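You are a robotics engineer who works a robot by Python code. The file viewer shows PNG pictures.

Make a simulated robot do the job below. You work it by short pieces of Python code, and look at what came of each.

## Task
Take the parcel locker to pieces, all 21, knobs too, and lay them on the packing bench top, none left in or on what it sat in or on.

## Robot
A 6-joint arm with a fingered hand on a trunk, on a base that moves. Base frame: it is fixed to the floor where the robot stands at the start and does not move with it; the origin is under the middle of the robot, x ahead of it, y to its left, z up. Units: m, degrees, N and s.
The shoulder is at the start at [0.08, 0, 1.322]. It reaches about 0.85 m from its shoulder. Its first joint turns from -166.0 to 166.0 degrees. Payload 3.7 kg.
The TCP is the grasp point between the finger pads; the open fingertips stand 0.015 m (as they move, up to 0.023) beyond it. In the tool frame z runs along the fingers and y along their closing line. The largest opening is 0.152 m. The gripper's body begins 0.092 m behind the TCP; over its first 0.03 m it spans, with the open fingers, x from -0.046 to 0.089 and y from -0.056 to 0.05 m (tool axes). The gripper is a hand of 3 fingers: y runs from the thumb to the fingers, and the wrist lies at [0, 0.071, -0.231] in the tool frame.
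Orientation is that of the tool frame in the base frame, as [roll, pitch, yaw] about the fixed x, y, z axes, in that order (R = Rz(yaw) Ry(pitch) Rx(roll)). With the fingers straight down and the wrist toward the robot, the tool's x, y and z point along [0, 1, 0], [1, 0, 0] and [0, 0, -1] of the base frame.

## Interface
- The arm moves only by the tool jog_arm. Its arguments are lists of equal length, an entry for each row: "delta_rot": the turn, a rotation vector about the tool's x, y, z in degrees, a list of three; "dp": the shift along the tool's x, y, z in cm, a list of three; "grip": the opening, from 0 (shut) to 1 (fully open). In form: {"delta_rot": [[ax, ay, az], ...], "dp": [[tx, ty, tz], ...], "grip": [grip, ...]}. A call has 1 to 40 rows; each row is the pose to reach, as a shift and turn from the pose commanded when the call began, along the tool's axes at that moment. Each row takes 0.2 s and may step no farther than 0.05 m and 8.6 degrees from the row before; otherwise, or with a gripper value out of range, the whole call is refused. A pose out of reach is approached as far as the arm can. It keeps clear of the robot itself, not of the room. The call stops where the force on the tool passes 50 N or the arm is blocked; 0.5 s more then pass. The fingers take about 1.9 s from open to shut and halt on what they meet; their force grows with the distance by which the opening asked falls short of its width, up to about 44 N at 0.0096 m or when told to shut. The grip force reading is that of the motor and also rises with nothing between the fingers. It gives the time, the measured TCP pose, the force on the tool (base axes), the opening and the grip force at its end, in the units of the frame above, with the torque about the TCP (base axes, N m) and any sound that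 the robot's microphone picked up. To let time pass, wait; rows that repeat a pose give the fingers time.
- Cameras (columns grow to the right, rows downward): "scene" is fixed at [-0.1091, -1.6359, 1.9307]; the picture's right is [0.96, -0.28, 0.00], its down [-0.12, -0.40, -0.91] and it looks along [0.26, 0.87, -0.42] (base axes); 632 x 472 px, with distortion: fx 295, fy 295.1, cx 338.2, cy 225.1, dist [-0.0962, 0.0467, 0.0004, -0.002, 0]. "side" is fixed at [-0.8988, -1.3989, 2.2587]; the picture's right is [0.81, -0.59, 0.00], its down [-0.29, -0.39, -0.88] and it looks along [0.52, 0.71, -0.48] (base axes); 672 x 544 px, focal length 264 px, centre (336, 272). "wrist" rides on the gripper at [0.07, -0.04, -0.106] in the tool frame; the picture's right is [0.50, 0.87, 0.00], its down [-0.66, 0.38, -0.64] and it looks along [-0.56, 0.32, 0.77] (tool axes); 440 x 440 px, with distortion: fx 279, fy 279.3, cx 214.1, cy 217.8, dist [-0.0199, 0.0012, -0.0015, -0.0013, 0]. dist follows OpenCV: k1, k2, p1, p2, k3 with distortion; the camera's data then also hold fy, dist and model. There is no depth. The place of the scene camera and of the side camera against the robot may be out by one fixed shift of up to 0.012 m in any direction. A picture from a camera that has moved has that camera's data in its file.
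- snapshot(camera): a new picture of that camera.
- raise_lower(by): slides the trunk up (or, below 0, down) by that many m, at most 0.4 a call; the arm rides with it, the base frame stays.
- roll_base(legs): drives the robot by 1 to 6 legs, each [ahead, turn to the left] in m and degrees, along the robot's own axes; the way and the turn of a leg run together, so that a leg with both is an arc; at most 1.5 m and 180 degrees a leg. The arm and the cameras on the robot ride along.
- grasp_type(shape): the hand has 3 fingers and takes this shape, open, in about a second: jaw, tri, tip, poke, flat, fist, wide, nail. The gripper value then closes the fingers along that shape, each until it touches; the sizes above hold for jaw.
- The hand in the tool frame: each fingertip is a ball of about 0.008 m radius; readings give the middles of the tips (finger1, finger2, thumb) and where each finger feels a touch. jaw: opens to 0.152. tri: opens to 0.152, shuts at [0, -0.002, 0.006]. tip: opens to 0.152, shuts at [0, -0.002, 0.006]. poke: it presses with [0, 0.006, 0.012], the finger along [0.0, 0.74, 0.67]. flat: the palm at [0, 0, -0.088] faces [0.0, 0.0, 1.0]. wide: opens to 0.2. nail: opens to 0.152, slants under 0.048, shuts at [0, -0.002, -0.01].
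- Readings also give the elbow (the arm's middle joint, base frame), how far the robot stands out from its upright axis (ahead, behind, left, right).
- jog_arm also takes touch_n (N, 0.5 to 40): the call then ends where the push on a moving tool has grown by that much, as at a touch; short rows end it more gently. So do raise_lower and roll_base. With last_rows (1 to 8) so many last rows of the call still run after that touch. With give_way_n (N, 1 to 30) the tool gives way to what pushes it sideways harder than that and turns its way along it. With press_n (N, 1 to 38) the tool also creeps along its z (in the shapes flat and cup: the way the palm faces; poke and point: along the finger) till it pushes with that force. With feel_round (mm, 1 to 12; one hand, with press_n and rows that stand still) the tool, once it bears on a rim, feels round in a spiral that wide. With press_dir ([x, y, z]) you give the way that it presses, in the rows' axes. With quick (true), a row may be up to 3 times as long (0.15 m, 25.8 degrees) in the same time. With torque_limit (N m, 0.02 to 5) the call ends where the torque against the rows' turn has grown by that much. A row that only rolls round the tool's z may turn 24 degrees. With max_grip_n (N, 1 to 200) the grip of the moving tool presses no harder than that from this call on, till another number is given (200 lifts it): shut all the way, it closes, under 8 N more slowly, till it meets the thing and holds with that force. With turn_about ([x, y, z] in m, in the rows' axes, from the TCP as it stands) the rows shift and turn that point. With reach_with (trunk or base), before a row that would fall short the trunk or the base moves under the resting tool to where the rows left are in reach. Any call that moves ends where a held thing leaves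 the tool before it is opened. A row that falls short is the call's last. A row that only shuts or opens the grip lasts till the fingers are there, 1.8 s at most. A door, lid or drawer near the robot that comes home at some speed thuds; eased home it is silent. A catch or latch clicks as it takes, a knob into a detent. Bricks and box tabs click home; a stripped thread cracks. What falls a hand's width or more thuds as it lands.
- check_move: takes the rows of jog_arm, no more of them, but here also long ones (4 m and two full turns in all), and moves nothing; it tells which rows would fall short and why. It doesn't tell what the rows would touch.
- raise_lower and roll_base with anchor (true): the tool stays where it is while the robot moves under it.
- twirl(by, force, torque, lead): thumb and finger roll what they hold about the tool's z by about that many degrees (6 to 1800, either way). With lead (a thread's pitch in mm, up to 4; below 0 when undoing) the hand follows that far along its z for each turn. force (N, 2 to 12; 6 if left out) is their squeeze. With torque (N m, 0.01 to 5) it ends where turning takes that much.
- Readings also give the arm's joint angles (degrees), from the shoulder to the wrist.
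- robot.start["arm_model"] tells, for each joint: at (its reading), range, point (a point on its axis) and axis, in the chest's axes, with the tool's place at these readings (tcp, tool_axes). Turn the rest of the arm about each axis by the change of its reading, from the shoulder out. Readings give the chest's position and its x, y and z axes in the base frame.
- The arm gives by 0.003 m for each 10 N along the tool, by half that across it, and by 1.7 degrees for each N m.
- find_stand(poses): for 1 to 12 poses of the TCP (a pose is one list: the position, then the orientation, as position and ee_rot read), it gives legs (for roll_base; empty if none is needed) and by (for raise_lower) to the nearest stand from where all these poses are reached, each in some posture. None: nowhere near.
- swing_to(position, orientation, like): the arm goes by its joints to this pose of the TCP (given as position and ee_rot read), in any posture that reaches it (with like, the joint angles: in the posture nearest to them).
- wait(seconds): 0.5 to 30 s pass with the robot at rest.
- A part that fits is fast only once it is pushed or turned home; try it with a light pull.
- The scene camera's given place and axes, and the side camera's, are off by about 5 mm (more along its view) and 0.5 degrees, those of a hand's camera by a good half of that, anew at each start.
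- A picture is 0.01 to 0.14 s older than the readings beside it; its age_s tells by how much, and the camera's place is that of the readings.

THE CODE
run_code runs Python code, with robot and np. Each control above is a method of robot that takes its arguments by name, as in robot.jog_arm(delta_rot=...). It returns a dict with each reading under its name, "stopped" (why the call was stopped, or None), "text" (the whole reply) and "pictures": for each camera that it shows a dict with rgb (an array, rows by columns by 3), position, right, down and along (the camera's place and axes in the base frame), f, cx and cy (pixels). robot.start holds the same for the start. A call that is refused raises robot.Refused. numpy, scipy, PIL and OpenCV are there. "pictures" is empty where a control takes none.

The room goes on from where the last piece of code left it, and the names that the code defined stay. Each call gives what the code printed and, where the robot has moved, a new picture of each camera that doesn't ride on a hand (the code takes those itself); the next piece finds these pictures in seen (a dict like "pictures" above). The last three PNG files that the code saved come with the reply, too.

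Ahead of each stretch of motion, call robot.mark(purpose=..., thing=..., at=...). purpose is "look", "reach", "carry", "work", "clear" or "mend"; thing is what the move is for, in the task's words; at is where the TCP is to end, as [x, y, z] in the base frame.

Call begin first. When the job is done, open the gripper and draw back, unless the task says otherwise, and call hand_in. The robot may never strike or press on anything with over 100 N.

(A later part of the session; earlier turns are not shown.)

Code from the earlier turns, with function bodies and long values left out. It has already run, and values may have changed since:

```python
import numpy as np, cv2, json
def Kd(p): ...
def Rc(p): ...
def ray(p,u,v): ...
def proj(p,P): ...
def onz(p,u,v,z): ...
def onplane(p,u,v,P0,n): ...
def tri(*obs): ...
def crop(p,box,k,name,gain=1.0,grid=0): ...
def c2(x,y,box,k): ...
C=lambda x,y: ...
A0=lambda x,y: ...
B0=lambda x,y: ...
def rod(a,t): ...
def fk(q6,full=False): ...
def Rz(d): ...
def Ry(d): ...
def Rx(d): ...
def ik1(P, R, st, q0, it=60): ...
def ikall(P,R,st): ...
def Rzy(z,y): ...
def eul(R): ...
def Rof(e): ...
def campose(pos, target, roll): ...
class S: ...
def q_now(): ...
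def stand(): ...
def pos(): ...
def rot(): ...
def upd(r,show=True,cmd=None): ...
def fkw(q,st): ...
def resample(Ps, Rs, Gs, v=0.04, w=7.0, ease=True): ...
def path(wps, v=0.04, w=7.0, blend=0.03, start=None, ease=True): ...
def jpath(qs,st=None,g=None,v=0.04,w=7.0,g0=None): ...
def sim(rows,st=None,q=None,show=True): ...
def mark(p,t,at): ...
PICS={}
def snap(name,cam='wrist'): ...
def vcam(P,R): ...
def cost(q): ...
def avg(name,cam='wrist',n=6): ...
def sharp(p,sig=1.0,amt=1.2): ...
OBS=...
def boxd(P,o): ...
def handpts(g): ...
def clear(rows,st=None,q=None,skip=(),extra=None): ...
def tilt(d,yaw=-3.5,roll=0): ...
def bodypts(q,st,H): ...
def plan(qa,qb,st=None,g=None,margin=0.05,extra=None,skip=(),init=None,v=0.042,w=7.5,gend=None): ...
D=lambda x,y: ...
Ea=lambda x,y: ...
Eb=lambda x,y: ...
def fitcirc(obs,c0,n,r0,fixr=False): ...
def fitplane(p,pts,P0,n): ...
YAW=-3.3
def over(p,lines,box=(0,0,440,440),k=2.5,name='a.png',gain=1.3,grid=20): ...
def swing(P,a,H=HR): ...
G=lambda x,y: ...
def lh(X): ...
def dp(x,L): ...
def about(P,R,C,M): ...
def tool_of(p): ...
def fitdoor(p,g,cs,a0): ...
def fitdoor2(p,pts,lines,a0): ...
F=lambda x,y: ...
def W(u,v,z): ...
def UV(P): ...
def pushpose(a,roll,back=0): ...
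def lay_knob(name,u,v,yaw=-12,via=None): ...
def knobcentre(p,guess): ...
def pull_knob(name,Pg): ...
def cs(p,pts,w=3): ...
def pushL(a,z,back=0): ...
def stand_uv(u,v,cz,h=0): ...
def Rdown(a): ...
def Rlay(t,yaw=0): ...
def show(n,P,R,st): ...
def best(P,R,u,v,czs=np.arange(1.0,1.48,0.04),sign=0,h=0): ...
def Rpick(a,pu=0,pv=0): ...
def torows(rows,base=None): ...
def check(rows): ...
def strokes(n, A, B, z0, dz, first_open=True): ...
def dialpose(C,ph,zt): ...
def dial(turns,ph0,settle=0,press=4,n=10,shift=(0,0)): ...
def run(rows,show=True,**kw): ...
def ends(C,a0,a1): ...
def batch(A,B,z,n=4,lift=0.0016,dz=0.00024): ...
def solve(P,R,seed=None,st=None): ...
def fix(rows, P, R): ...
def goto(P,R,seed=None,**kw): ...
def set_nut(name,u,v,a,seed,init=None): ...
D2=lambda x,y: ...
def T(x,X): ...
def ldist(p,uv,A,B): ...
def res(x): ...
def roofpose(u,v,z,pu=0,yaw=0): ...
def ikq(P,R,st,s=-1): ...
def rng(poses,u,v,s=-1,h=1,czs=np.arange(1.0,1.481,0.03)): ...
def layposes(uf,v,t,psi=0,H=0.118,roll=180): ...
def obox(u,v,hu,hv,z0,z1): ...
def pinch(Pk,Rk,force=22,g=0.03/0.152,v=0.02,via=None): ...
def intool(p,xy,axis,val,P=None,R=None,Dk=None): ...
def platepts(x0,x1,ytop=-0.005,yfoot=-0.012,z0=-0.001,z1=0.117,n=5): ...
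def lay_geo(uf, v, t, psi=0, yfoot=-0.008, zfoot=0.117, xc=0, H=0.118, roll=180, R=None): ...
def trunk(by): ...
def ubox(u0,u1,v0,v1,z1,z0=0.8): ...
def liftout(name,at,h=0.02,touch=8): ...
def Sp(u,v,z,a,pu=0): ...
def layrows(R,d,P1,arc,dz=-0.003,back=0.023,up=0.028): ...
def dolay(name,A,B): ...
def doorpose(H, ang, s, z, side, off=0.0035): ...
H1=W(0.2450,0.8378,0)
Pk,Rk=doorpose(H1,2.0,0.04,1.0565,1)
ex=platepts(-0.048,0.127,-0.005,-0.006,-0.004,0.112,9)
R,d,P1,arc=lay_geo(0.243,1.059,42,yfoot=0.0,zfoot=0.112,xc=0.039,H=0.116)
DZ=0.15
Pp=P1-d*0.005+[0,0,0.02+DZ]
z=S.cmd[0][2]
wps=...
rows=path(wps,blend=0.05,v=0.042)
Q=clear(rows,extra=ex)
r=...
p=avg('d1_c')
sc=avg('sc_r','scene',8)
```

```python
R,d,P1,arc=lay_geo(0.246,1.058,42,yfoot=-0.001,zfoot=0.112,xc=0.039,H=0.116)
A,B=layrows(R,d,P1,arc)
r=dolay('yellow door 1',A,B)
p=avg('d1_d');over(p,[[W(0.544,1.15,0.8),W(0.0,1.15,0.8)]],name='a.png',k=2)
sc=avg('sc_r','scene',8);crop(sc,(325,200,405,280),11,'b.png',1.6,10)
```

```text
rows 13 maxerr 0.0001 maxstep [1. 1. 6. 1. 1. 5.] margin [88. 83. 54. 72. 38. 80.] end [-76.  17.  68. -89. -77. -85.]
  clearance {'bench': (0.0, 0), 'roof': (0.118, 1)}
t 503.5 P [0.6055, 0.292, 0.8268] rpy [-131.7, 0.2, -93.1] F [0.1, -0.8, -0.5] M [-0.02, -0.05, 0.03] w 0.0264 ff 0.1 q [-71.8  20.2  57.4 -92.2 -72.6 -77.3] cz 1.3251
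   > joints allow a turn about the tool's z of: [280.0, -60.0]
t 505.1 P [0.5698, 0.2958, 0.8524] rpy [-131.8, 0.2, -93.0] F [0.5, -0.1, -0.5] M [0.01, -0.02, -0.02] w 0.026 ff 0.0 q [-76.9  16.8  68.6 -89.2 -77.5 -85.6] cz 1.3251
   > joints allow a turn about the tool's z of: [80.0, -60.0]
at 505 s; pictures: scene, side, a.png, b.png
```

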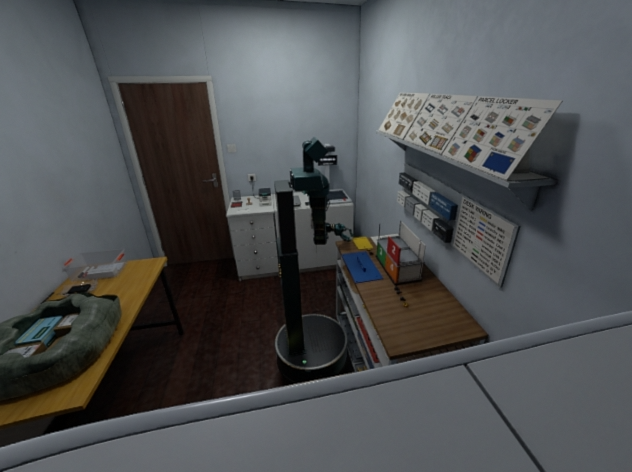

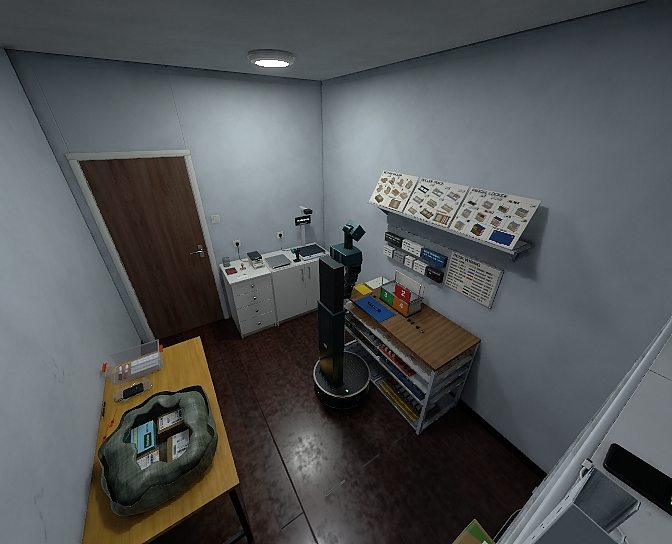

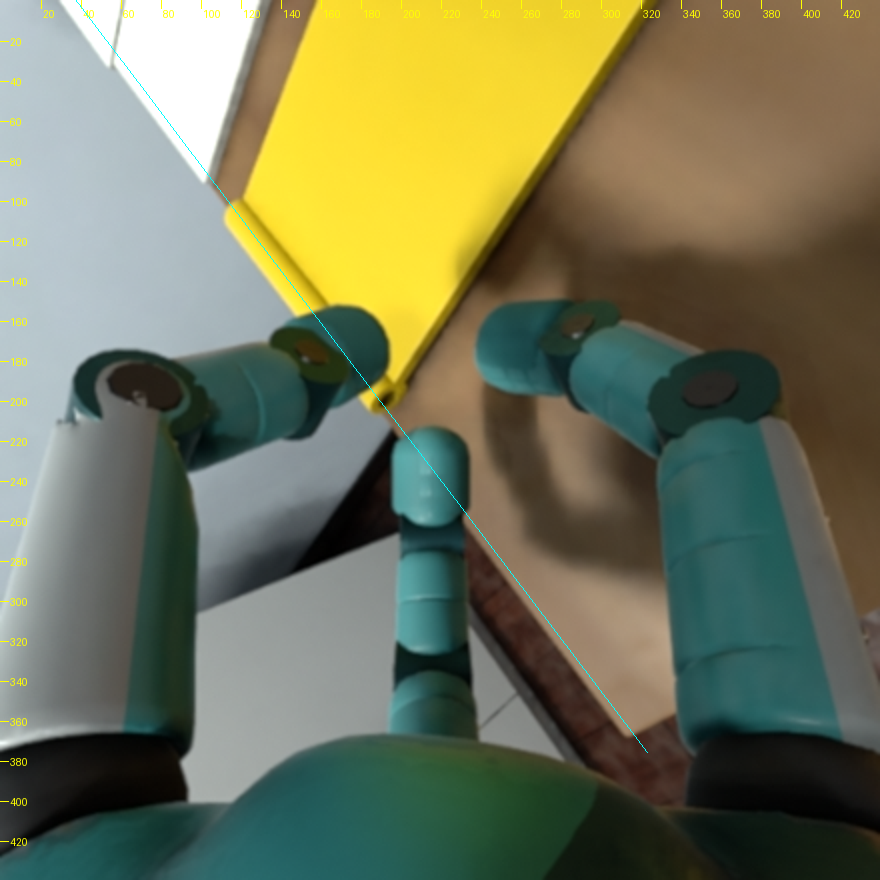

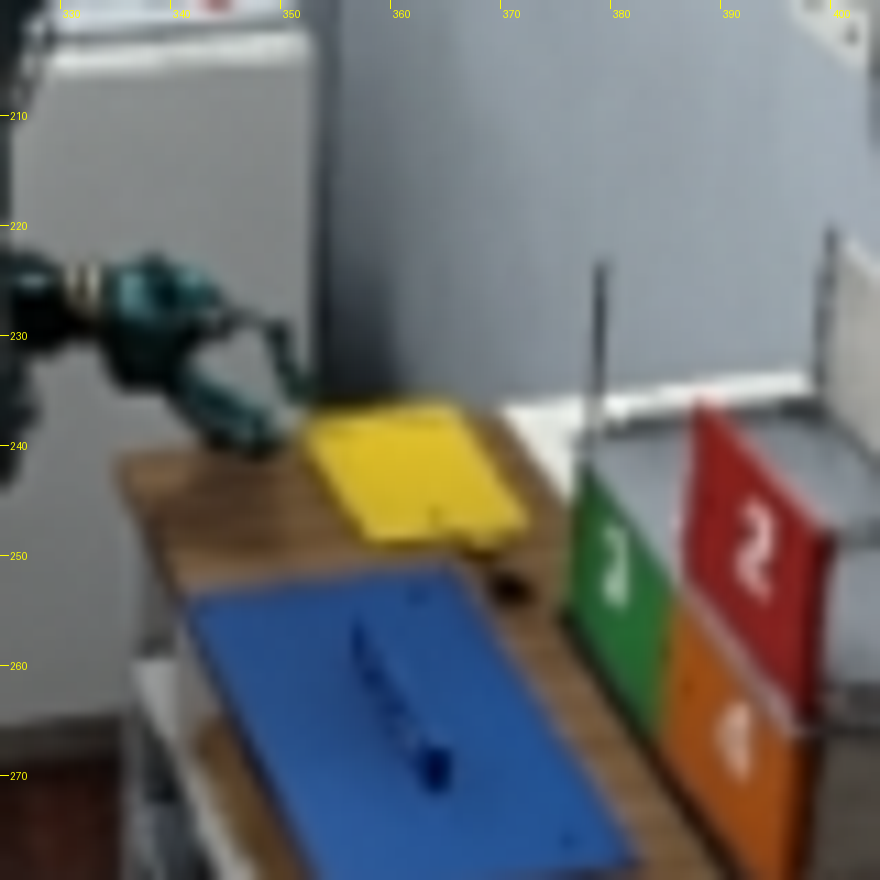

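```python
p=PICS['d1_d']
for xy,z in(((234,205),0.808),((383,399),0.808),((628,2),0.808),((318,2),0.808)):print(np.round(UV(onz(p,*D2(*xy),z)),4))
def rng2(poses,v,seeds,u=-0.282,h=0,czs=np.arange(1.0,1.481,0.04)):
    out=[]
    for cz in czs:
        st=stand_uv(u,v,cz,h);ms=[];q=None
        for P,R in poses:
            dd=np.array(P)-[st[0],st[1],0];a=-(np.degrees(np.arctan2(dd[1],dd[0]))-st[2])
            for seed in ([q] if q is not None else [[a,45,70]+list(s) for s in seeds]):
                q,e=ik1(P,R,st,seed,30)
                if e<1e-3 and np.sign(q[4])==np.sign(seeds[0][1]):break
            if e>=1e-3 or np.sign(q[4])!=np.sign(seeds[0][1]):ms=None;break
            ms.append(min(q[4]+115,55-q[4],172-abs(q[5]),(q[2]-20)/2,q[1]+22,147-q[2],164-abs(q[3])))
        if ms and min(ms)>1.5:out.append((cz,min(ms),q))
    if not out:return '-'
    return '%.2f-%.2f m%.0f top q%s'%(out[0][0],out[-1][0],max(o[1] for o in out),out[-1][2].round().astype(int).tolist())
NEG=[(-30,-70,-130),(-80,-30,-90)];POS=[(30,-70,130),(80,-30,90)];FLP=[(-110,35,-70),(-60,30,-120)]
vert=lambda u,v,zs,a,pu=0:[(W(u,v,z),Rpick(a,pu)) for z in zs]
for vb in(0.47,0.52,0.57):
    print('--- base v',vb)
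    for a in(184,192,200):print('door2',a,rng2(vert(0.238,0.543,(1.057,1.10),a),vb,POS),'| top',rng2(vert(0.238,0.543,(1.19,),a+5),vb,POS))
    print('door3',rng2(vert(0.24,0.797,(0.933,),178),vb,NEG),'| top',rng2(vert(0.24,0.797,(1.19,),178),vb,NEG))
    print('B up',rng2(vert(0.404,0.67,(1.06,1.10),180),vb,NEG),'| low',rng2(vert(0.404,0.67,(0.936,0.98),180),vb,NEG))
    print('M',rng2(vert(0.33,0.67,(0.962,),90),vb,NEG),'| top',rng2(vert(0.33,0.67,(1.12,),90),vb,NEG),'| place',rng2(vert(0.093,0.385,(0.82,),90),vb,NEG))
    for nm,uf,v in(('B r1',0.533,0.175),('B r2',0.408,0.175),('B r1 in',0.533,0.315),('S r1',0.533,0.415),('S r2',0.408,0.415),('S r1 out',0.533,0.08),('S r2 out',0.408,0.08),('D r3',0.245,0.055),('D r4',0.12,0.055)):
        L=layposes(uf,v,45);print(nm,'pos',rng2(L,vb,POS),'| flip',rng2(L,vb,FLP))
    for nm,uf,v in(('S r2 left',0.408,0.955),('D r4 left',0.12,1.098)):print(nm,rng2(layposes(uf,v,48),vb,NEG))
```

```text
[0.2659 1.1424 0.808 ]
[0.143 1.142 0.808]
[0.1462 1.008  0.808 ]
[0.2584 1.0551 0.808 ]
--- base v 0.47
door2 184 - | top -
door2 192 - | top -
door2 200 - | top 1.48-1.48 m2 top q[-7, 33, 117, 13, -111, 170]
door3 1.08-1.48 m28 top q[-42, 39, 42, -33, -55, -124] | top 1.08-1.48 m16 top q[-42, 48, 83, -27, -99, -148]
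B up 1.16-1.48 m12 top q[-20, 58, 41, -15, -61, -157] | low 1.04-1.36 m12 top q[-20, 58, 41, -15, -61, -157]
M 1.28-1.28 m3 top q[-27, 70, 27, -38, -112, -73] | top 1.44-1.44 m3 top q[-27, 70, 27, -38, -112, -73] | place 1.28-1.48 m24 top q[3, 2, 76, -41, -79, -84]
B r1 pos 1.00-1.24 m26 top q[36, 39, 45, 90, -36, 87] | flip 1.04-1.24 m17 top q[36, 39, 45, -90, 36, -93]
B r2 pos 1.00-1.36 m34 top q[47, 25, 43, 103, -48, 65] | flip 1.20-1.36 m8 top q[47, 25, 43, -77, 48, -115]
B r1 in pos 1.00-1.36 m27 top q[21, 35, 23, 139, -33, 34] | flip 1.08-1.36 m27 top q[21, 35, 23, -41, 33, -146]
S r1 pos 1.20-1.36 m20 top q[8, 25, 43, 155, -19, 23] | flip 1.28-1.36 m20 top q[8, 25, 43, -25, 19, -157]
S r2 pos 1.20-1.44 m21 top q[11, 8, 49, 157, -30, 19] | flip 1.24-1.44 m23 top q[11, 8, 49, -23, 30, -161]
S r1 out pos 1.00-1.12 m12 top q[44, 54, 41, 78, -45, 102] | flip 1.00-1.12 m7 top q[44, 54, 41, -102, 45, -78]
S r2 out pos 1.00-1.28 m31 top q[55, 36, 41, 93, -55, 78] | flip -
D r3 pos 1.00-1.32 m35 top q[75, 27, 49, 89, -74, 77] | flip -
D r4 pos 1.00-1.36 m23 top q[92, 28, 37, 85, -89, 65] | flip -
S r2 left 1.00-1.16 m13 top q[-60, 56, 31, -83, -60, -90]
D r4 left -
--- base v 0.52
door2 184 - | top -
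door2 192 - | top -
door2 200 1.40-1.48 m7 top q[0, 22, 112, 13, -95, 165] | top 1.48-1.48 m3 top q[1, 33, 117, 18, -112, 166]
door3 1.16-1.48 m28 top q[-37, 31, 58, -28, -59, -133] | top 1.04-1.48 m13 top q[-37, 43, 93, -24, -102, -154]
B up 1.12-1.48 m9 top q[-16, 53, 51, -11, -65, -163] | low 1.00-1.40 m9 top q[-16, 52, 43, -12, -57, -161]
M 1.32-1.36 m6 top q[-23, 60, 32, -38, -106, -73] | top 1.48-1.48 m3 top q[-23, 60, 41, -40, -112, -79] | place 1.24-1.48 m25 top q[12, 3, 74, -41, -73, -91]
B r1 pos 1.00-1.20 m20 top q[41, 46, 39, 88, -41, 89] | flip 1.04-1.20 m13 top q[41, 46, 39, -92, 41, -91]
B r2 pos 1.00-1.32 m35 top q[51, 30, 44, 97, -52, 73] | flip 1.24-1.32 m4 top q[51, 30, 44, -83, 52, -107]
B r1 in pos 1.00-1.32 m28 top q[27, 33, 38, 114, -30, 60] | flip 1.08-1.32 m23 top q[27, 33, 38, -66, 30, -120]
S r1 pos 1.04-1.36 m24 top q[15, 28, 37, 142, -24, 34] | flip 1.12-1.36 m24 top q[15, 28, 37, -38, 24, -146]
S r2 pos 1.12-1.44 m24 top q[21, 11, 44, 142, -35, 30] | flip 1.16-1.44 m24 top q[21, 11, 44, -38, 35, -150]
S r1 out pos - | flip -
S r2 out pos 1.00-1.24 m24 top q[58, 48, 27, 94, -58, 75] | flip -
D r3 pos 1.00-1.28 m33 top q[76, 37, 41, 88, -76, 78] | flip -
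D r4 pos 1.00-1.32 m23 top q[91, 40, 24, 85, -89, 64] | flip -
S r2 left 1.00-1.24 m24 top q[-57, 45, 35, -87, -56, -84]
D r4 left 1.00-1.12 m14 top q[-91, 62, 26, -82, -90, -88]
--- base v 0.57
door2 184 - | top -
door2 192 1.40-1.48 m5 top q[6, 22, 112, 12, -95, 167] | top 1.48-1.48 m3 top q[7, 33, 117, 17, -112, 167]
door2 200 1.40-1.48 m12 top q[8, 22, 111, 18, -96, 160] | top 1.48-1.48 m2 top q[9, 33, 116, 23, -113, 162]
door3 1.16-1.48 m28 top q[-32, 24, 69, -24, -61, -141] | top 1.44-1.48 m10 top q[-32, 40, 101, -22, -105, -159]
B up 1.44-1.48 m3 top q[-11, 50, 57, -7, -68, -169] | low 1.32-1.40 m4 top q[-11, 49, 50, -8, -60, -168]
M 1.36-1.40 m8 top q[-18, 54, 36, -39, -101, -76] | top - | place 1.24-1.48 m26 top q[21, 6, 71, -41, -66, -98]
B r1 pos 1.00-1.12 m10 top q[45, 55, 39, 79, -45, 100] | flip 1.00-1.12 m7 top q[45, 55, 39, -101, 45, -80]
B r2 pos 1.00-1.28 m31 top q[55, 38, 38, 94, -55, 76] | flip -
B r1 in pos 1.00-1.28 m28 top q[32, 35, 43, 99, -33, 76] | flip 1.08-1.28 m18 top q[32, 35, 43, -81, 33, -104]
S r1 pos 1.00-1.36 m27 top q[21, 35, 23, 139, -33, 34] | flip 1.08-1.36 m27 top q[21, 35, 23, -41, 33, -146]
S r2 pos 1.04-1.44 m26 top q[29, 17, 35, 134, -43, 35] | flip 1.20-1.44 m25 top q[29, 17, 35, -46, 43, -145]
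S r1 out pos - | flip -
S r2 out pos 1.00-1.12 m14 top q[61, 55, 39, 82, -61, 97] | flip -
D r3 pos 1.00-1.20 m25 top q[78, 46, 40, 86, -77, 87] | flip -
D r4 pos 1.00-1.24 m22 top q[91, 45, 32, 85, -90, 77] | flip -
S r2 left 1.00-1.28 m30 top q[-54, 35, 46, -87, -53, -85]
D r4 left 1.00-1.24 m21 top q[-91, 50, 24, -82, -88, -75]
at 505 s; pictures: none, as the robot has not moved
```

```python
def layp(uf,v,t,psi=0,H=0.118,inplane=0):
    R0=tilt(t,YAW+psi,180);R=R0@Ry(inplane);d=Rz(YAW+psi)@[1,0,0];F=W(uf,v,0.80)
    return [(F-R0[:,2]*H+[0,0,0.003],R),(F-d*(H+0.003)+[0,0,0.021],R)]
print((Rdown(90)@Ry(-15))[:,2],Rpick(90,15)[:,2])
for vb,h in((0.53,-30),(0.55,-45)):
    print('--- phase 1 base v',vb,h)
    f=lambda L,s:rng2(L,vb,s,h=h)
    for v,a in((0.555,178),(0.57,178)):print('door2',v,a,f(vert(0.24,v,(1.057,1.10),a),NEG),'| top',f(vert(0.245,v,(1.19,),a-4),NEG))
    print('door2 lay',f(layp(0.07,0.105,42,-90),NEG))
    print('B up',f(vert(0.404,0.68,(1.06,1.10),180),NEG),'| low',f(vert(0.404,0.68,(0.936,0.98),180),NEG))
    print('M150',f(vert(0.33,0.67,(0.962,),150),NEG),'| top',f(vert(0.33,0.67,(1.12,),150),NEG),'| place',f(vert(0.093,0.395,(0.82,),150),NEG))
    for nm,uf,v,t in(('B r1',0.533,0.185,45),('B r2',0.408,0.185,45),('S r1',0.533,0.415,45),('S r2',0.408,0.415,57)):print(nm,f(layp(uf,v,t),FLP))
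    for v in(0.503,0.67):print('S',v,f(vert(0.331,v,(0.936,0.96),90),NEG),'| pu10',f(vert(0.331,v,(0.936,0.96),90,10),NEG))
for vb,h in((0.53,35),(0.55,45)):
    print('--- phase 2 base v',vb,h)
    f=lambda L,s:rng2(L,vb,s,h=h)
    for v,u,pu in((0.503,0.35,0),(0.67,0.35,0),(0.67,0.32,0),(0.67,0.32,10),(0.838,0.30,10),(0.838,0.30,15),(0.838,0.30,20)):print('S',v,u,pu,f(vert(u,v,(0.936,0.96),90,pu),NEG))
    print('S r1',f(layp(0.533,0.39,45,inplane=-15),FLP),'| r2',f(layp(0.408,0.39,57,inplane=-15),FLP))
    print('S left',f(layp(0.408,0.955,55),NEG),'| D left',f(layp(0.125,1.09,45),NEG))
    print('door3',f(vert(0.24,0.797,(0.933,),178),NEG),'| top',f(vert(0.24,0.797,(1.19,),178),NEG))
    for a in(186,192,198):print('door4',a,f(vert(0.238,0.543,(0.933,0.97),a),POS),'| top',f(vert(0.238,0.543,(1.19,),a+5),POS))
    print('door4 lay',f(layp(0.288,0.052,45),POS))
```

```text
[ 0.2584 -0.0149 -0.9659] [ 0.2584 -0.0149 -0.9659]
--- phase 1 base v 0.53 -30
door2 0.555 178 - | top -
door2 0.57 178 1.48-1.48 m3 top q[-42, 24, 107, -9, -92, -169] | top 1.48-1.48 m3 top q[-43, 35, 112, -13, -108, -169]
door2 lay 1.00-1.44 m21 top q[-21, 12, 40, -94, -82, -51]
B up 1.16-1.44 m11 top q[-49, 61, 43, -13, -66, -159] | low 1.04-1.32 m11 top q[-49, 61, 42, -13, -66, -159]
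M150 1.00-1.48 m24 top q[-54, 48, 31, -37, -59, -112] | top 1.08-1.48 m24 top q[-54, 47, 67, -31, -89, -132] | place 1.20-1.48 m16 top q[-16, -6, 84, -16, -41, -155]
B r1 1.04-1.24 m15 top q[7, 44, 35, -83, 37, -102]
B r2 1.20-1.36 m8 top q[17, 30, 34, -73, 49, -120]
S r1 1.20-1.36 m19 top q[-20, 29, 35, -27, 23, -156]
S r2 1.32-1.48 m18 top q[-17, 19, 32, -32, 25, -155]
S 0.503 1.32-1.40 m10 top q[-39, 51, 42, -40, -98, -85] | pu10 1.28-1.48 m17 top q[-39, 42, 42, -41, -84, -72]
S 0.67 - | pu10 1.32-1.36 m8 top q[-56, 55, 42, -41, -105, -68]
--- phase 1 base v 0.55 -45
door2 0.555 178 - | top -
door2 0.57 178 1.48-1.48 m2 top q[-56, 26, 105, -9, -91, -170] | top 1.48-1.48 m3 top q[-57, 36, 109, -12, -106, -169]
door2 lay 1.00-1.44 m24 top q[-36, 15, 34, -95, -82, -49]
B up 1.20-1.40 m9 top q[-63, 66, 39, -13, -67, -161] | low 1.08-1.28 m9 top q[-63, 66, 39, -13, -67, -161]
M150 1.00-1.44 m23 top q[-68, 48, 40, -34, -65, -118] | top 1.08-1.48 m23 top q[-68, 49, 63, -31, -86, -132] | place 1.20-1.48 m17 top q[-31, -3, 82, -16, -41, -155]
B r1 1.00-1.20 m15 top q[-9, 45, 43, -95, 36, -88]
B r2 1.20-1.36 m9 top q[1, 35, 23, -68, 50, -128]
S r1 1.20-1.32 m21 top q[-35, 27, 49, -50, 14, -132]
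S r2 1.32-1.44 m16 top q[-32, 13, 52, -62, 15, -123]
S 0.503 1.28-1.36 m9 top q[-53, 54, 43, -40, -101, -89] | pu10 1.28-1.44 m16 top q[-54, 43, 48, -41, -89, -78]
S 0.67 - | pu10 1.28-1.36 m7 top q[-71, 58, 34, -40, -101, -66]
--- phase 2 base v 0.53 35
S 0.503 0.35 0 1.20-1.36 m12 top q[35, 56, 40, -40, -94, -94]
S 0.67 0.35 0 1.28-1.28 m5 top q[19, 66, 35, -41, -109, -85]
S 0.67 0.32 0 1.32-1.36 m8 top q[18, 54, 44, -40, -107, -82]
S 0.67 0.32 10 1.32-1.44 m13 top q[17, 44, 48, -41, -95, -70]
S 0.838 0.3 10 1.32-1.32 m4 top q[0, 62, 36, -40, -111, -62]
S 0.838 0.3 15 1.32-1.36 m6 top q[-1, 56, 39, -41, -106, -56]
S 0.838 0.3 20 1.32-1.40 m8 top q[-2, 51, 38, -43, -100, -49]
S r1 1.08-1.28 m13 top q[65, 41, 30, -75, 43, -103] | r2 1.32-1.40 m8 top q[72, 26, 40, -89, 47, -96]
S left 1.00-1.32 m27 top q[-15, 43, 25, -88, -48, -75] | D left 1.00-1.24 m24 top q[-54, 45, 34, -85, -88, -78]
door3 1.16-1.48 m27 top q[5, 26, 66, -24, -59, -142] | top 1.40-1.48 m12 top q[5, 41, 99, -21, -103, -159]
door4 186 1.40-1.48 m4 top q[41, 16, 91, 8, -67, 168] | top 1.48-1.48 m2 top q[42, 34, 114, 12, -109, 170]
door4 192 1.24-1.48 m12 top q[42, 16, 90, 13, -68, 160] | top 1.48-1.48 m5 top q[43, 34, 113, 17, -110, 166]
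door4 198 1.24-1.48 m19 top q[43, 16, 90, 18, -70, 153] | top 1.48-1.48 m5 top q[44, 35, 113, 21, -110, 162]
door4 lay 1.00-1.16 m19 top q[107, 52, 36, 85, -72, 90]
--- phase 2 base v 0.55 45
S 0.503 0.35 0 1.12-1.32 m11 top q[48, 60, 40, -40, -96, -99]
S 0.67 0.35 0 1.24-1.28 m4 top q[32, 67, 34, -41, -107, -87]
S 0.67 0.32 0 1.32-1.36 m9 top q[31, 54, 44, -40, -105, -84]
S 0.67 0.32 10 1.32-1.44 m15 top q[30, 44, 48, -41, -93, -73]
S 0.838 0.3 10 1.32-1.36 m3 top q[13, 58, 34, -40, -105, -61]
S 0.838 0.3 15 1.32-1.36 m8 top q[12, 52, 46, -43, -107, -61]
S 0.838 0.3 20 1.32-1.40 m9 top q[11, 48, 46, -44, -101, -54]
S r1 1.08-1.24 m11 top q[78, 44, 33, -83, 45, -94] | r2 1.32-1.36 m5 top q[85, 28, 47, -97, 50, -85]
S left 1.00-1.32 m29 top q[-2, 36, 41, -82, -46, -86] | D left 1.00-1.28 m25 top q[-43, 38, 37, -86, -87, -76]
door3 1.16-1.48 m24 top q[19, 25, 68, -21, -58, -146] | top 1.44-1.48 m10 top q[19, 40, 101, -18, -103, -162]
door4 186 1.28-1.48 m9 top q[55, 18, 87, 11, -67, 163] | top 1.48-1.48 m5 top q[56, 36, 111, 15, -108, 167]
door4 192 1.24-1.48 m16 top q[56, 18, 87, 16, -68, 156] | top 1.48-1.48 m7 top q[57, 36, 110, 19, -108, 163]
door4 198 1.24-1.48 m23 top q[57, 19, 86, 20, -70, 149] | top 1.48-1.48 m6 top q[58, 36, 109, 24, -109, 159]
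door4 lay 1.00-1.08 m8 top q[117, 63, 30, 84, -72, 95]
at 505 s; pictures: none, as the robot has not moved
```

```python
print([l for l in robot.start['text'].split('\n') if 'stands out' in l or 'base' in l][:6])
x,y,h,cz=stand()
circ=lambda r,z:[[x+r*np.cos(t),y+r*np.sin(t),z] for t in np.linspace(0,2*np.pi,40)]
sc=avg('sc_b','scene',8);sd=avg('sd_b','side',8)
over(sc,[circ(0.268,0.2),[W(0.005,0,0.0),W(0.005,1.15,0.0)]],box=(260,270,400,400),k=7,name='a.png',gain=3)
over(sd,[circ(0.268,0.2),[W(0.005,0,0.0),W(0.005,1.15,0.0)]],box=(300,320,430,440),k=8,name='b.png',gain=3)
over(PICS['d1_b'],[circ(0.268,0.2),circ(0.268,0.25)],box=(280,0,440,200),k=5,name='c.png',gain=2)
```

```text
['stands out: [0.493, 0.268, 0.304, 0.565]']
at 505 s; pictures: a.png, b.png, c.png
```

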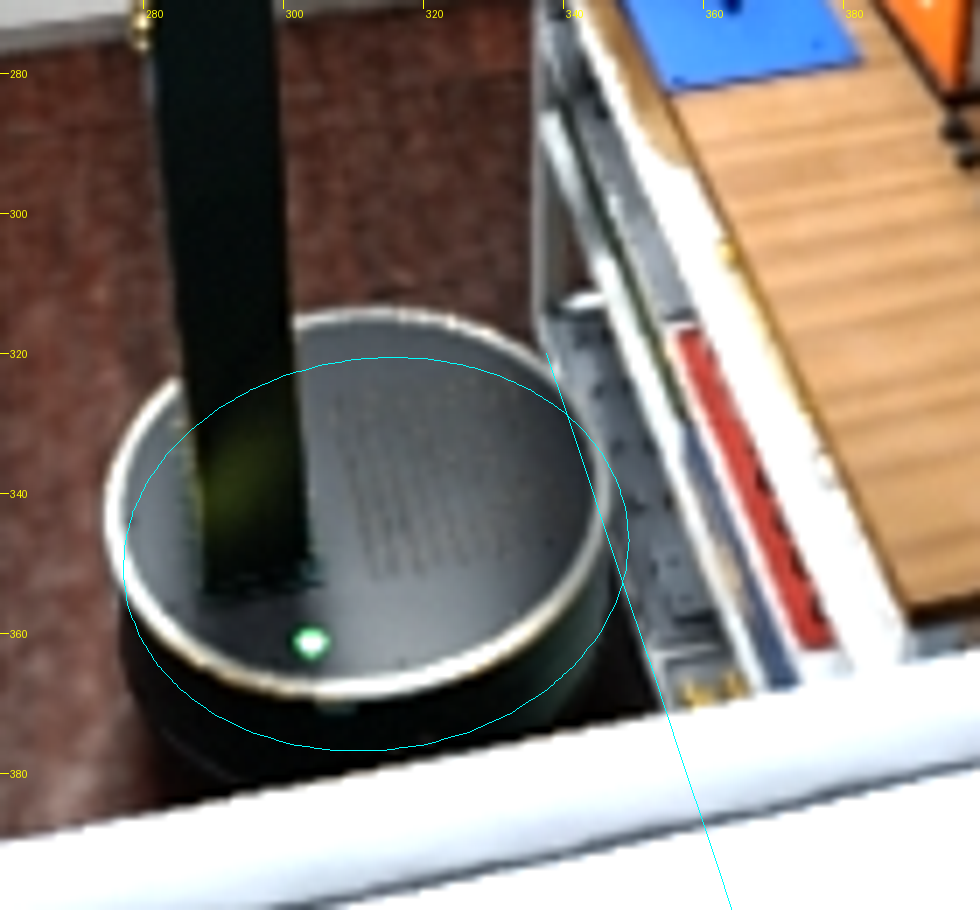

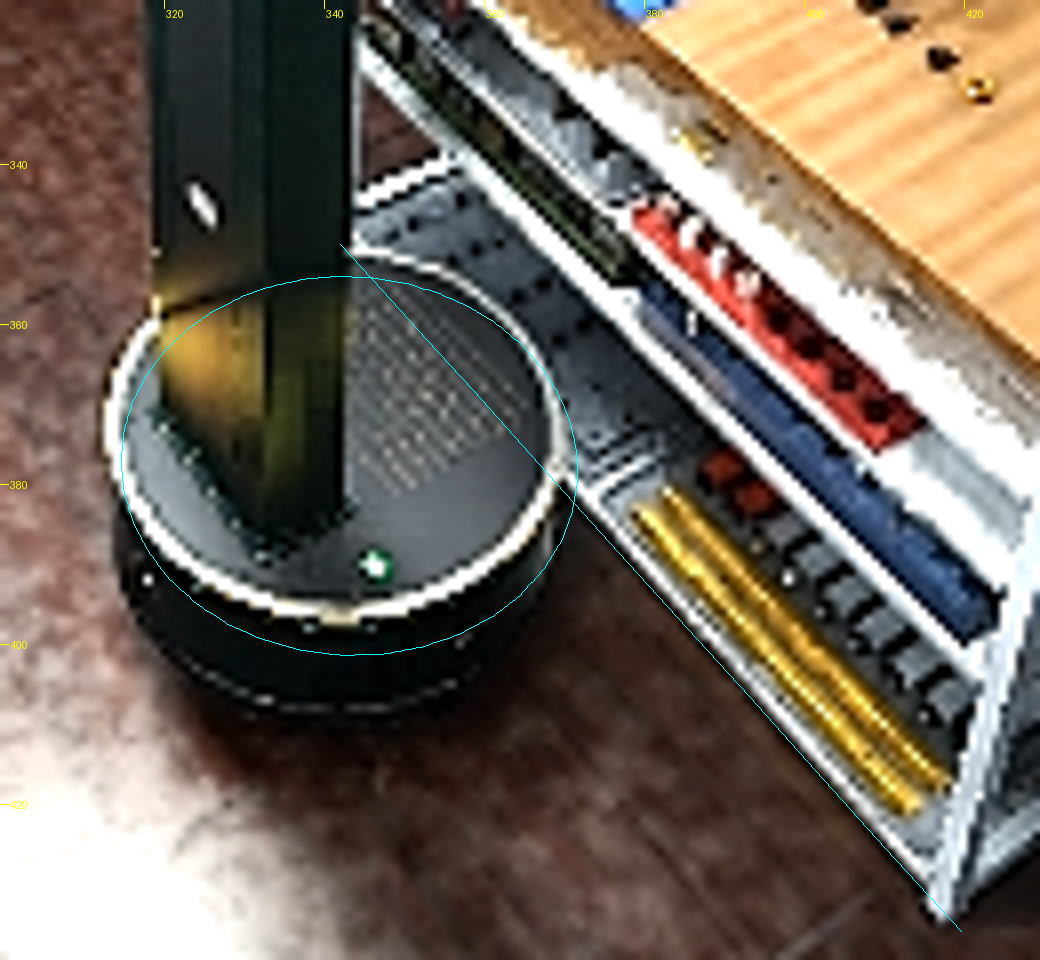

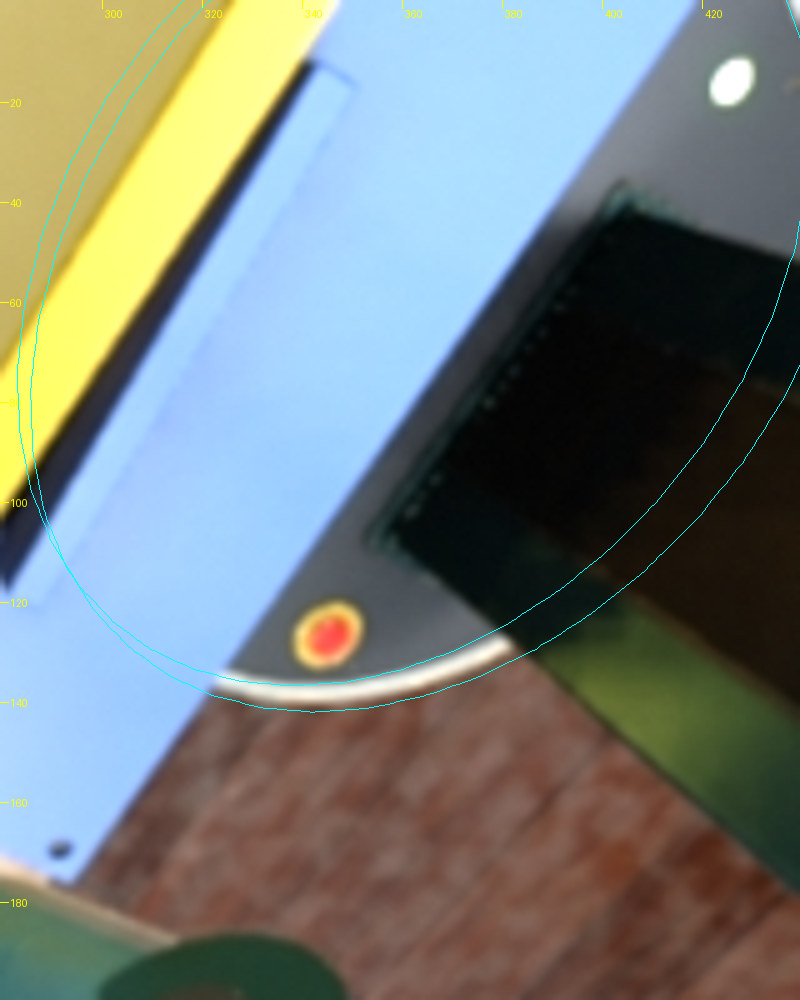

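```python
stB=stand_uv(-0.284,0.528,1.476,-35)
Ph=W(0.215,0.575,1.125);Rh=Rpick(176,4)
qh=solve(Ph,Rh,[-46,24,107,-9,-92,-169],stB);print(qh.round(0))
mark('reach','red door 2',W(0.24,0.565,1.057))
trunk(1.477-stand()[3])
Pa,Ra=fkw(qh,stand());print(UV(Pa))
rows=goto(Pa,Ra,qh,margin=0.04,gend=0.032/0.152)
clear(rows)
if check(rows):
    r=run(rows)
    r=upd(robot.roll_base(legs=[[-0.185,40],[0,-76]]));print(r['robot x, y, heading'],UV(np.r_[r['robot x, y, heading'][:2],0]),UV(pos()))
```

```text
[ -51.   23.  117.  -13.  -97. -167.]
t 507.4 P [0.5704, 0.2968, 1.0041] rpy [-131.7, 0.2, -93.0] F [-0.1, 0.7, 0.5] M [-0.01, 0.01, 0.0] w 0.026 ff 0.0 q [-76.9  16.8  68.9 -89.2 -77.6 -85.9] cz 1.475
[0.0944 1.0457 1.124 ]
rows 11 maxerr 0.0001 maxstep [3. 1. 6. 8. 2. 9.] margin [89. 84. 30. 79. 18.  5.] end [ -51.   23.  117.  -13.  -97. -167.]
  clearance {}
t 509.9 P [0.5596, 0.2449, 1.1298] rpy [-175.6, 0.4, -61.2] F [-1.1, -0.5, 0.0] M [0.03, 0.02, -0.04] w 0.0321 ff 0.1 q [ -51.2   22.9  117.6  -13.6  -97.6 -167. ] cz 1.475
   > joints allow a turn about the tool's z of: [50.0, 0.0]
t 515.8 P [0.4937, -0.0937, 1.1302] rpy [-175.7, 0.3, -96.6] F [0.6, 0.6, -0.4] M [0.0, -0.01, 0.01] w 0.0321 ff 0.1 q [ -51.3   23.   117.5  -13.8  -97.8 -166.9] cz 1.4754
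[-0.0065, -0.122, -38.1] [-0.4504  0.6451  0.    ] [0.0474 0.7022 1.1302]
at 516 s; pictures: scene, side
```

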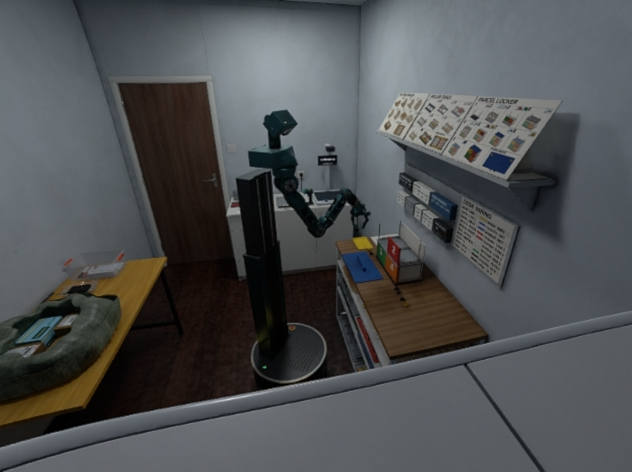

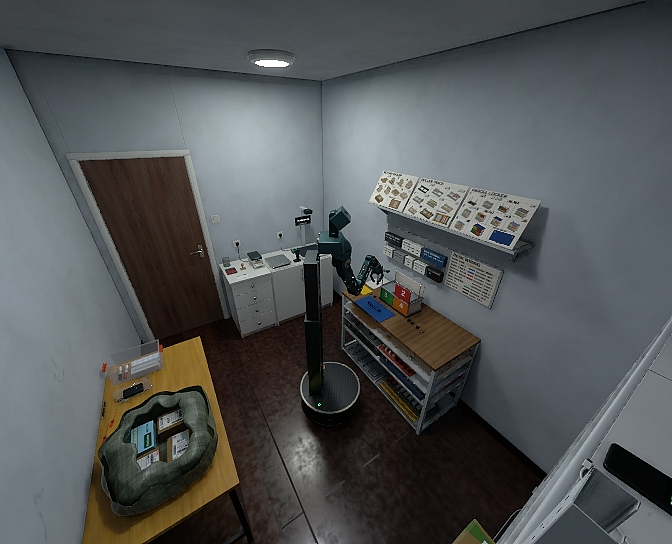

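```python
r=upd(robot.roll_base(legs=[[0.2015,0]]));print(r['robot x, y, heading'],UV(np.r_[r['robot x, y, heading'][:2],0]),UV(pos()))
p=avg('d2_a');over(p,[[W(0.2448,0.503,1.064),W(0.2448,0.669,1.064)],[W(u,v,0.948) for u,v in((0.235,0.849),(0.235,0.492),(0.421,0.492),(0.421,0.849))],[W(0.005,0.6,0.8),W(0.005,0,0.8),W(0.544,0,0.8)]],name='a.png',k=2)
```

```text
t 517.9 P [0.6532, -0.2169, 1.1295] rpy [-175.9, 0.3, -96.4] F [0.0, -0.8, 1.0] M [0.02, 0.01, 0.02] w 0.0321 ff 0.0 q [ -51.2   23.   117.6  -13.8  -97.8 -166.9] cz 1.4752
[0.1497, -0.2419, -37.3] [-0.2875  0.5344  0.    ] [0.2137 0.5884 1.1295]
at 518 s; pictures: scene, side, a.png
```

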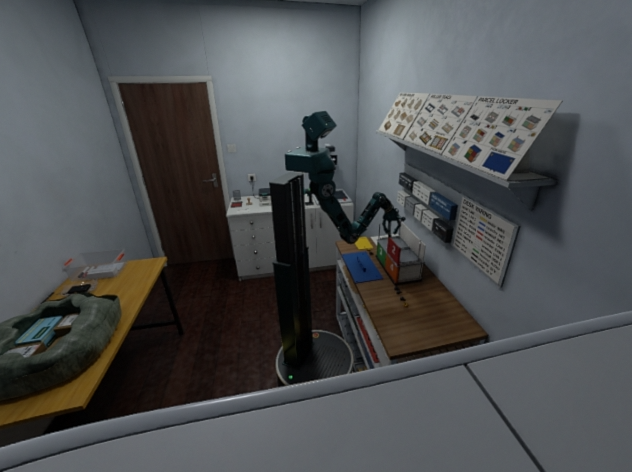

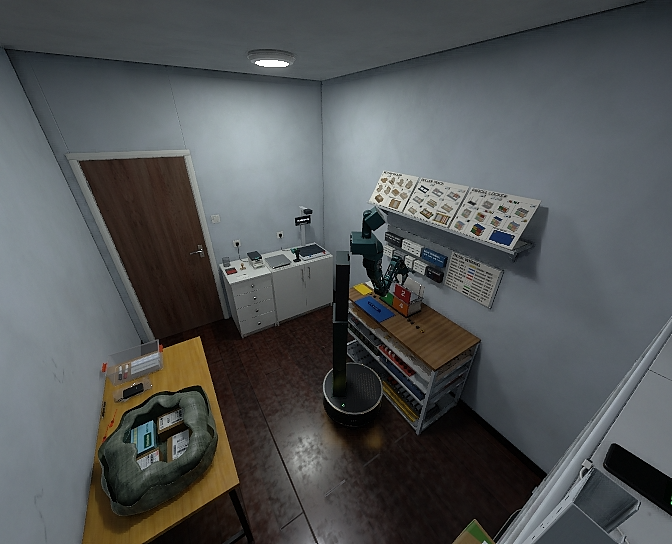

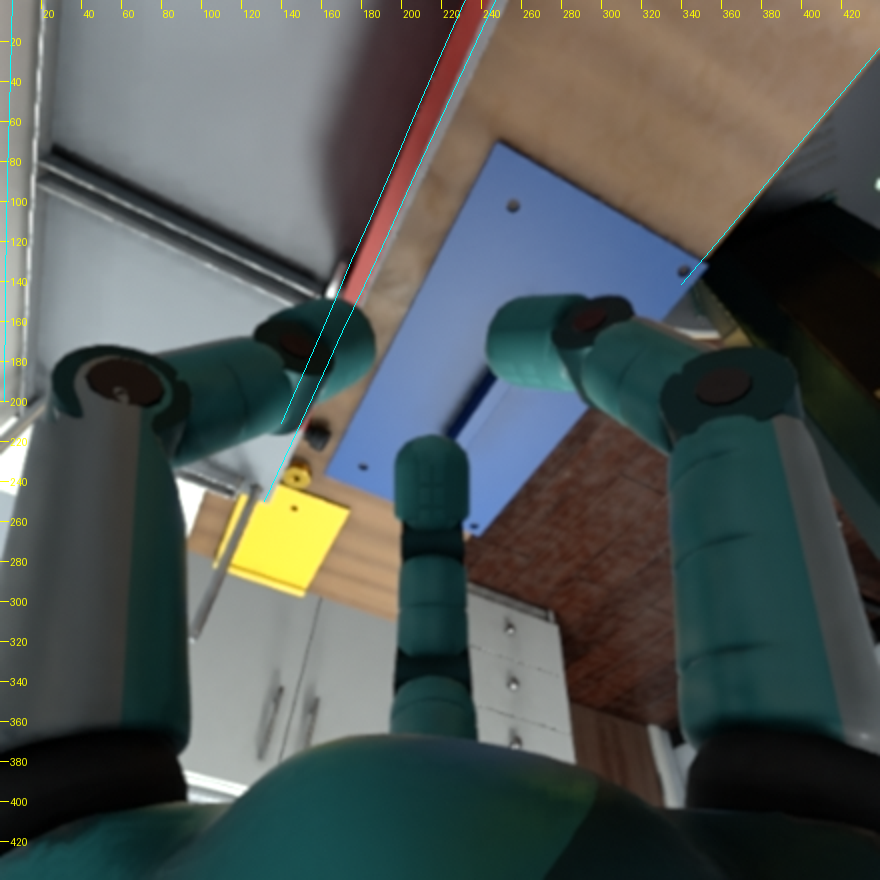

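```python
p=PICS['d2_a']
for xy,z in(((466,2),1.064),((490,2),1.064),((343,296),1.064),((356,300),1.064),((498,141),0.806),((708,265),0.806),((350,509),0.806),((303,596),0.816),((213,568),0.816)):print(np.round(UV(onz(p,*D2(*xy),z)),4))
p=PICS['s3_a']
print([np.round(UV(onz(p,*D2(*xy),z)),4) for xy,z in(((651,37),1.064),((657,36),1.072),((878,268),1.064),((878,236),1.064))])
crop(PICS['d2_a'],(150,0,270,160),6,'a.png',1.4,10)
H2=W(0.2450,0.5035,0)
for s in(0.06,0.07,0.08):
    L=[doorpose(H2,-2-3*min(1,max(0,h-0.02)/0.05),s,1.0565+h,-1)+(0,) for h in np.r_[0,np.linspace(0.012,0.134,9)]]
    Q,e=sim(L,show=False);print(s,e,Q[1:,4:].round(0).T)
```

```text
[0.2444 0.5186 1.064 ]
[0.2391 0.5159 1.064 ]
[0.2429 0.6063 1.064 ]
[0.2385 0.6055 1.064 ]
[0.1897 0.5786 0.806 ]
[0.0015 0.5768 0.806 ]
[0.1432 0.9726 0.806 ]
[0.1385 1.1434 0.816 ]
[0.2554 1.1498 0.816 ]
[array([0.2444, 0.5046, 1.064 ]), array([0.2443, 0.5029, 1.072 ]), array([0.2439, 0.597 , 1.064 ]), array([0.2392, 0.588 , 1.064 ])]
0.06 1.3419741760127957e-06 [[ -84.  -86.  -89.  -92.  -95.  -97. -100. -102. -105. -107.]
 [-169. -169. -169. -169. -169. -169. -169. -170. -170. -171.]]
0.07 1.2393846721872237e-06 [[ -84.  -86.  -89.  -92.  -94.  -97. -100. -102. -105. -107.]
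 [-168. -168. -168. -168. -168. -168. -168. -169. -169. -170.]]
0.08 1.1846599013434608e-06 [[ -84.  -86.  -89.  -92.  -94.  -97.  -99. -102. -104. -107.]
 [-167. -167. -167. -167. -167. -167. -167. -168. -168. -169.]]
at 518 s; pictures: a.png
```

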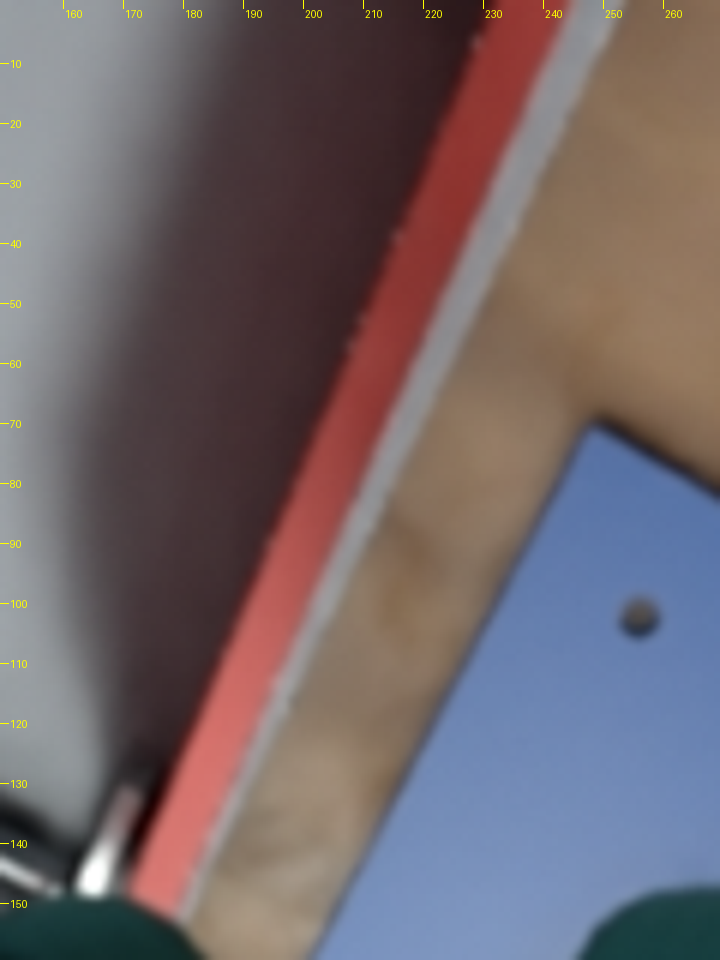

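```python
H2=W(0.2438,0.5035,0)
def d2pose(h,s=0.06,z0=1.0565):
    t=min(1,max(0,h-0.03)/0.06);ang=0.5-5.5*t
    P,R=doorpose(H2,ang,s,z0+h,-1);return P,Rz(-2.3*(1-t))@R,0
Pk,Rk,_=d2pose(0)
r=pinch(Pk,Rk,force=24,via=[(Pk+[-0.003,0.003,0.03],Rpick(177.5,1),0.031/0.152)],v=0.025)
if r and not r['stopped'] and r['finger_force']>15 and r['width']>0.003:
    lift=[d2pose(h) for h in np.r_[0.004,np.linspace(0.012,0.134,9)]]
    mark('work','red door 2',lift[-1][0])
    r=run(lift,touch_n=8);print(r['fingertips'])
p=avg('d2_b');over(p,[W(0.2438,0.5035,1.073)],name='a.png',k=2)
sc=avg('sc_r','scene',8);crop(sc,(360,190,450,290),9,'b.png',1.6,10)
```

```text
rows 8 maxerr 0.0001 maxstep [2. 1. 4. 2. 4. 1.] margin [115.  88.  33. 152.  19.   3.] end [ -45.   22.  102.   -8.  -84. -169.]
t 521.0 P [0.6765, -0.2425, 1.0573] rpy [-179.9, 0.2, -95.4] F [0.3, -0.6, 0.7] M [0.04, 0.0, -0.01] w 0.0077 ff 23.8 q [ -45.7   21.2  102.8   -8.5  -84.5 -168.8] cz 1.476
   > mean force: [-0.07, 0.22, 0.37]
   > touch: [-, [-0.0032, -0.0002, 0.0045], [-0.0004, -0.0085, 0.0063]]
   > joints allow a turn about the tool's z of: [80.0, 0.0]
   tips [[0.0064, 0.0025, 0.0044], [-0.0062, 0.0025, 0.0059], [0.0004, -0.0143, 0.0057]]
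t 526.8 P [0.6799, -0.2423, 1.1921] rpy [-179.7, 0.2, -98.3] F [-0.2, 0.5, -0.5] M [0.01, 0.02, 0.0] w 0.008 ff 23.8 q [ -46.2   35.9  111.8  -11.3 -108.3 -170.3] cz 1.476
   > touch: [-, -, [-0.0001, -0.0081, 0.0051]]
   > joints allow a turn about the tool's z of: [40.0, 0.0]
[[0.0049, 0.003, 0.0036], [-0.0047, 0.0032, 0.0057], [0.0002, -0.012, 0.0058]]
at 527 s; pictures: scene, side, a.png, b.png
```

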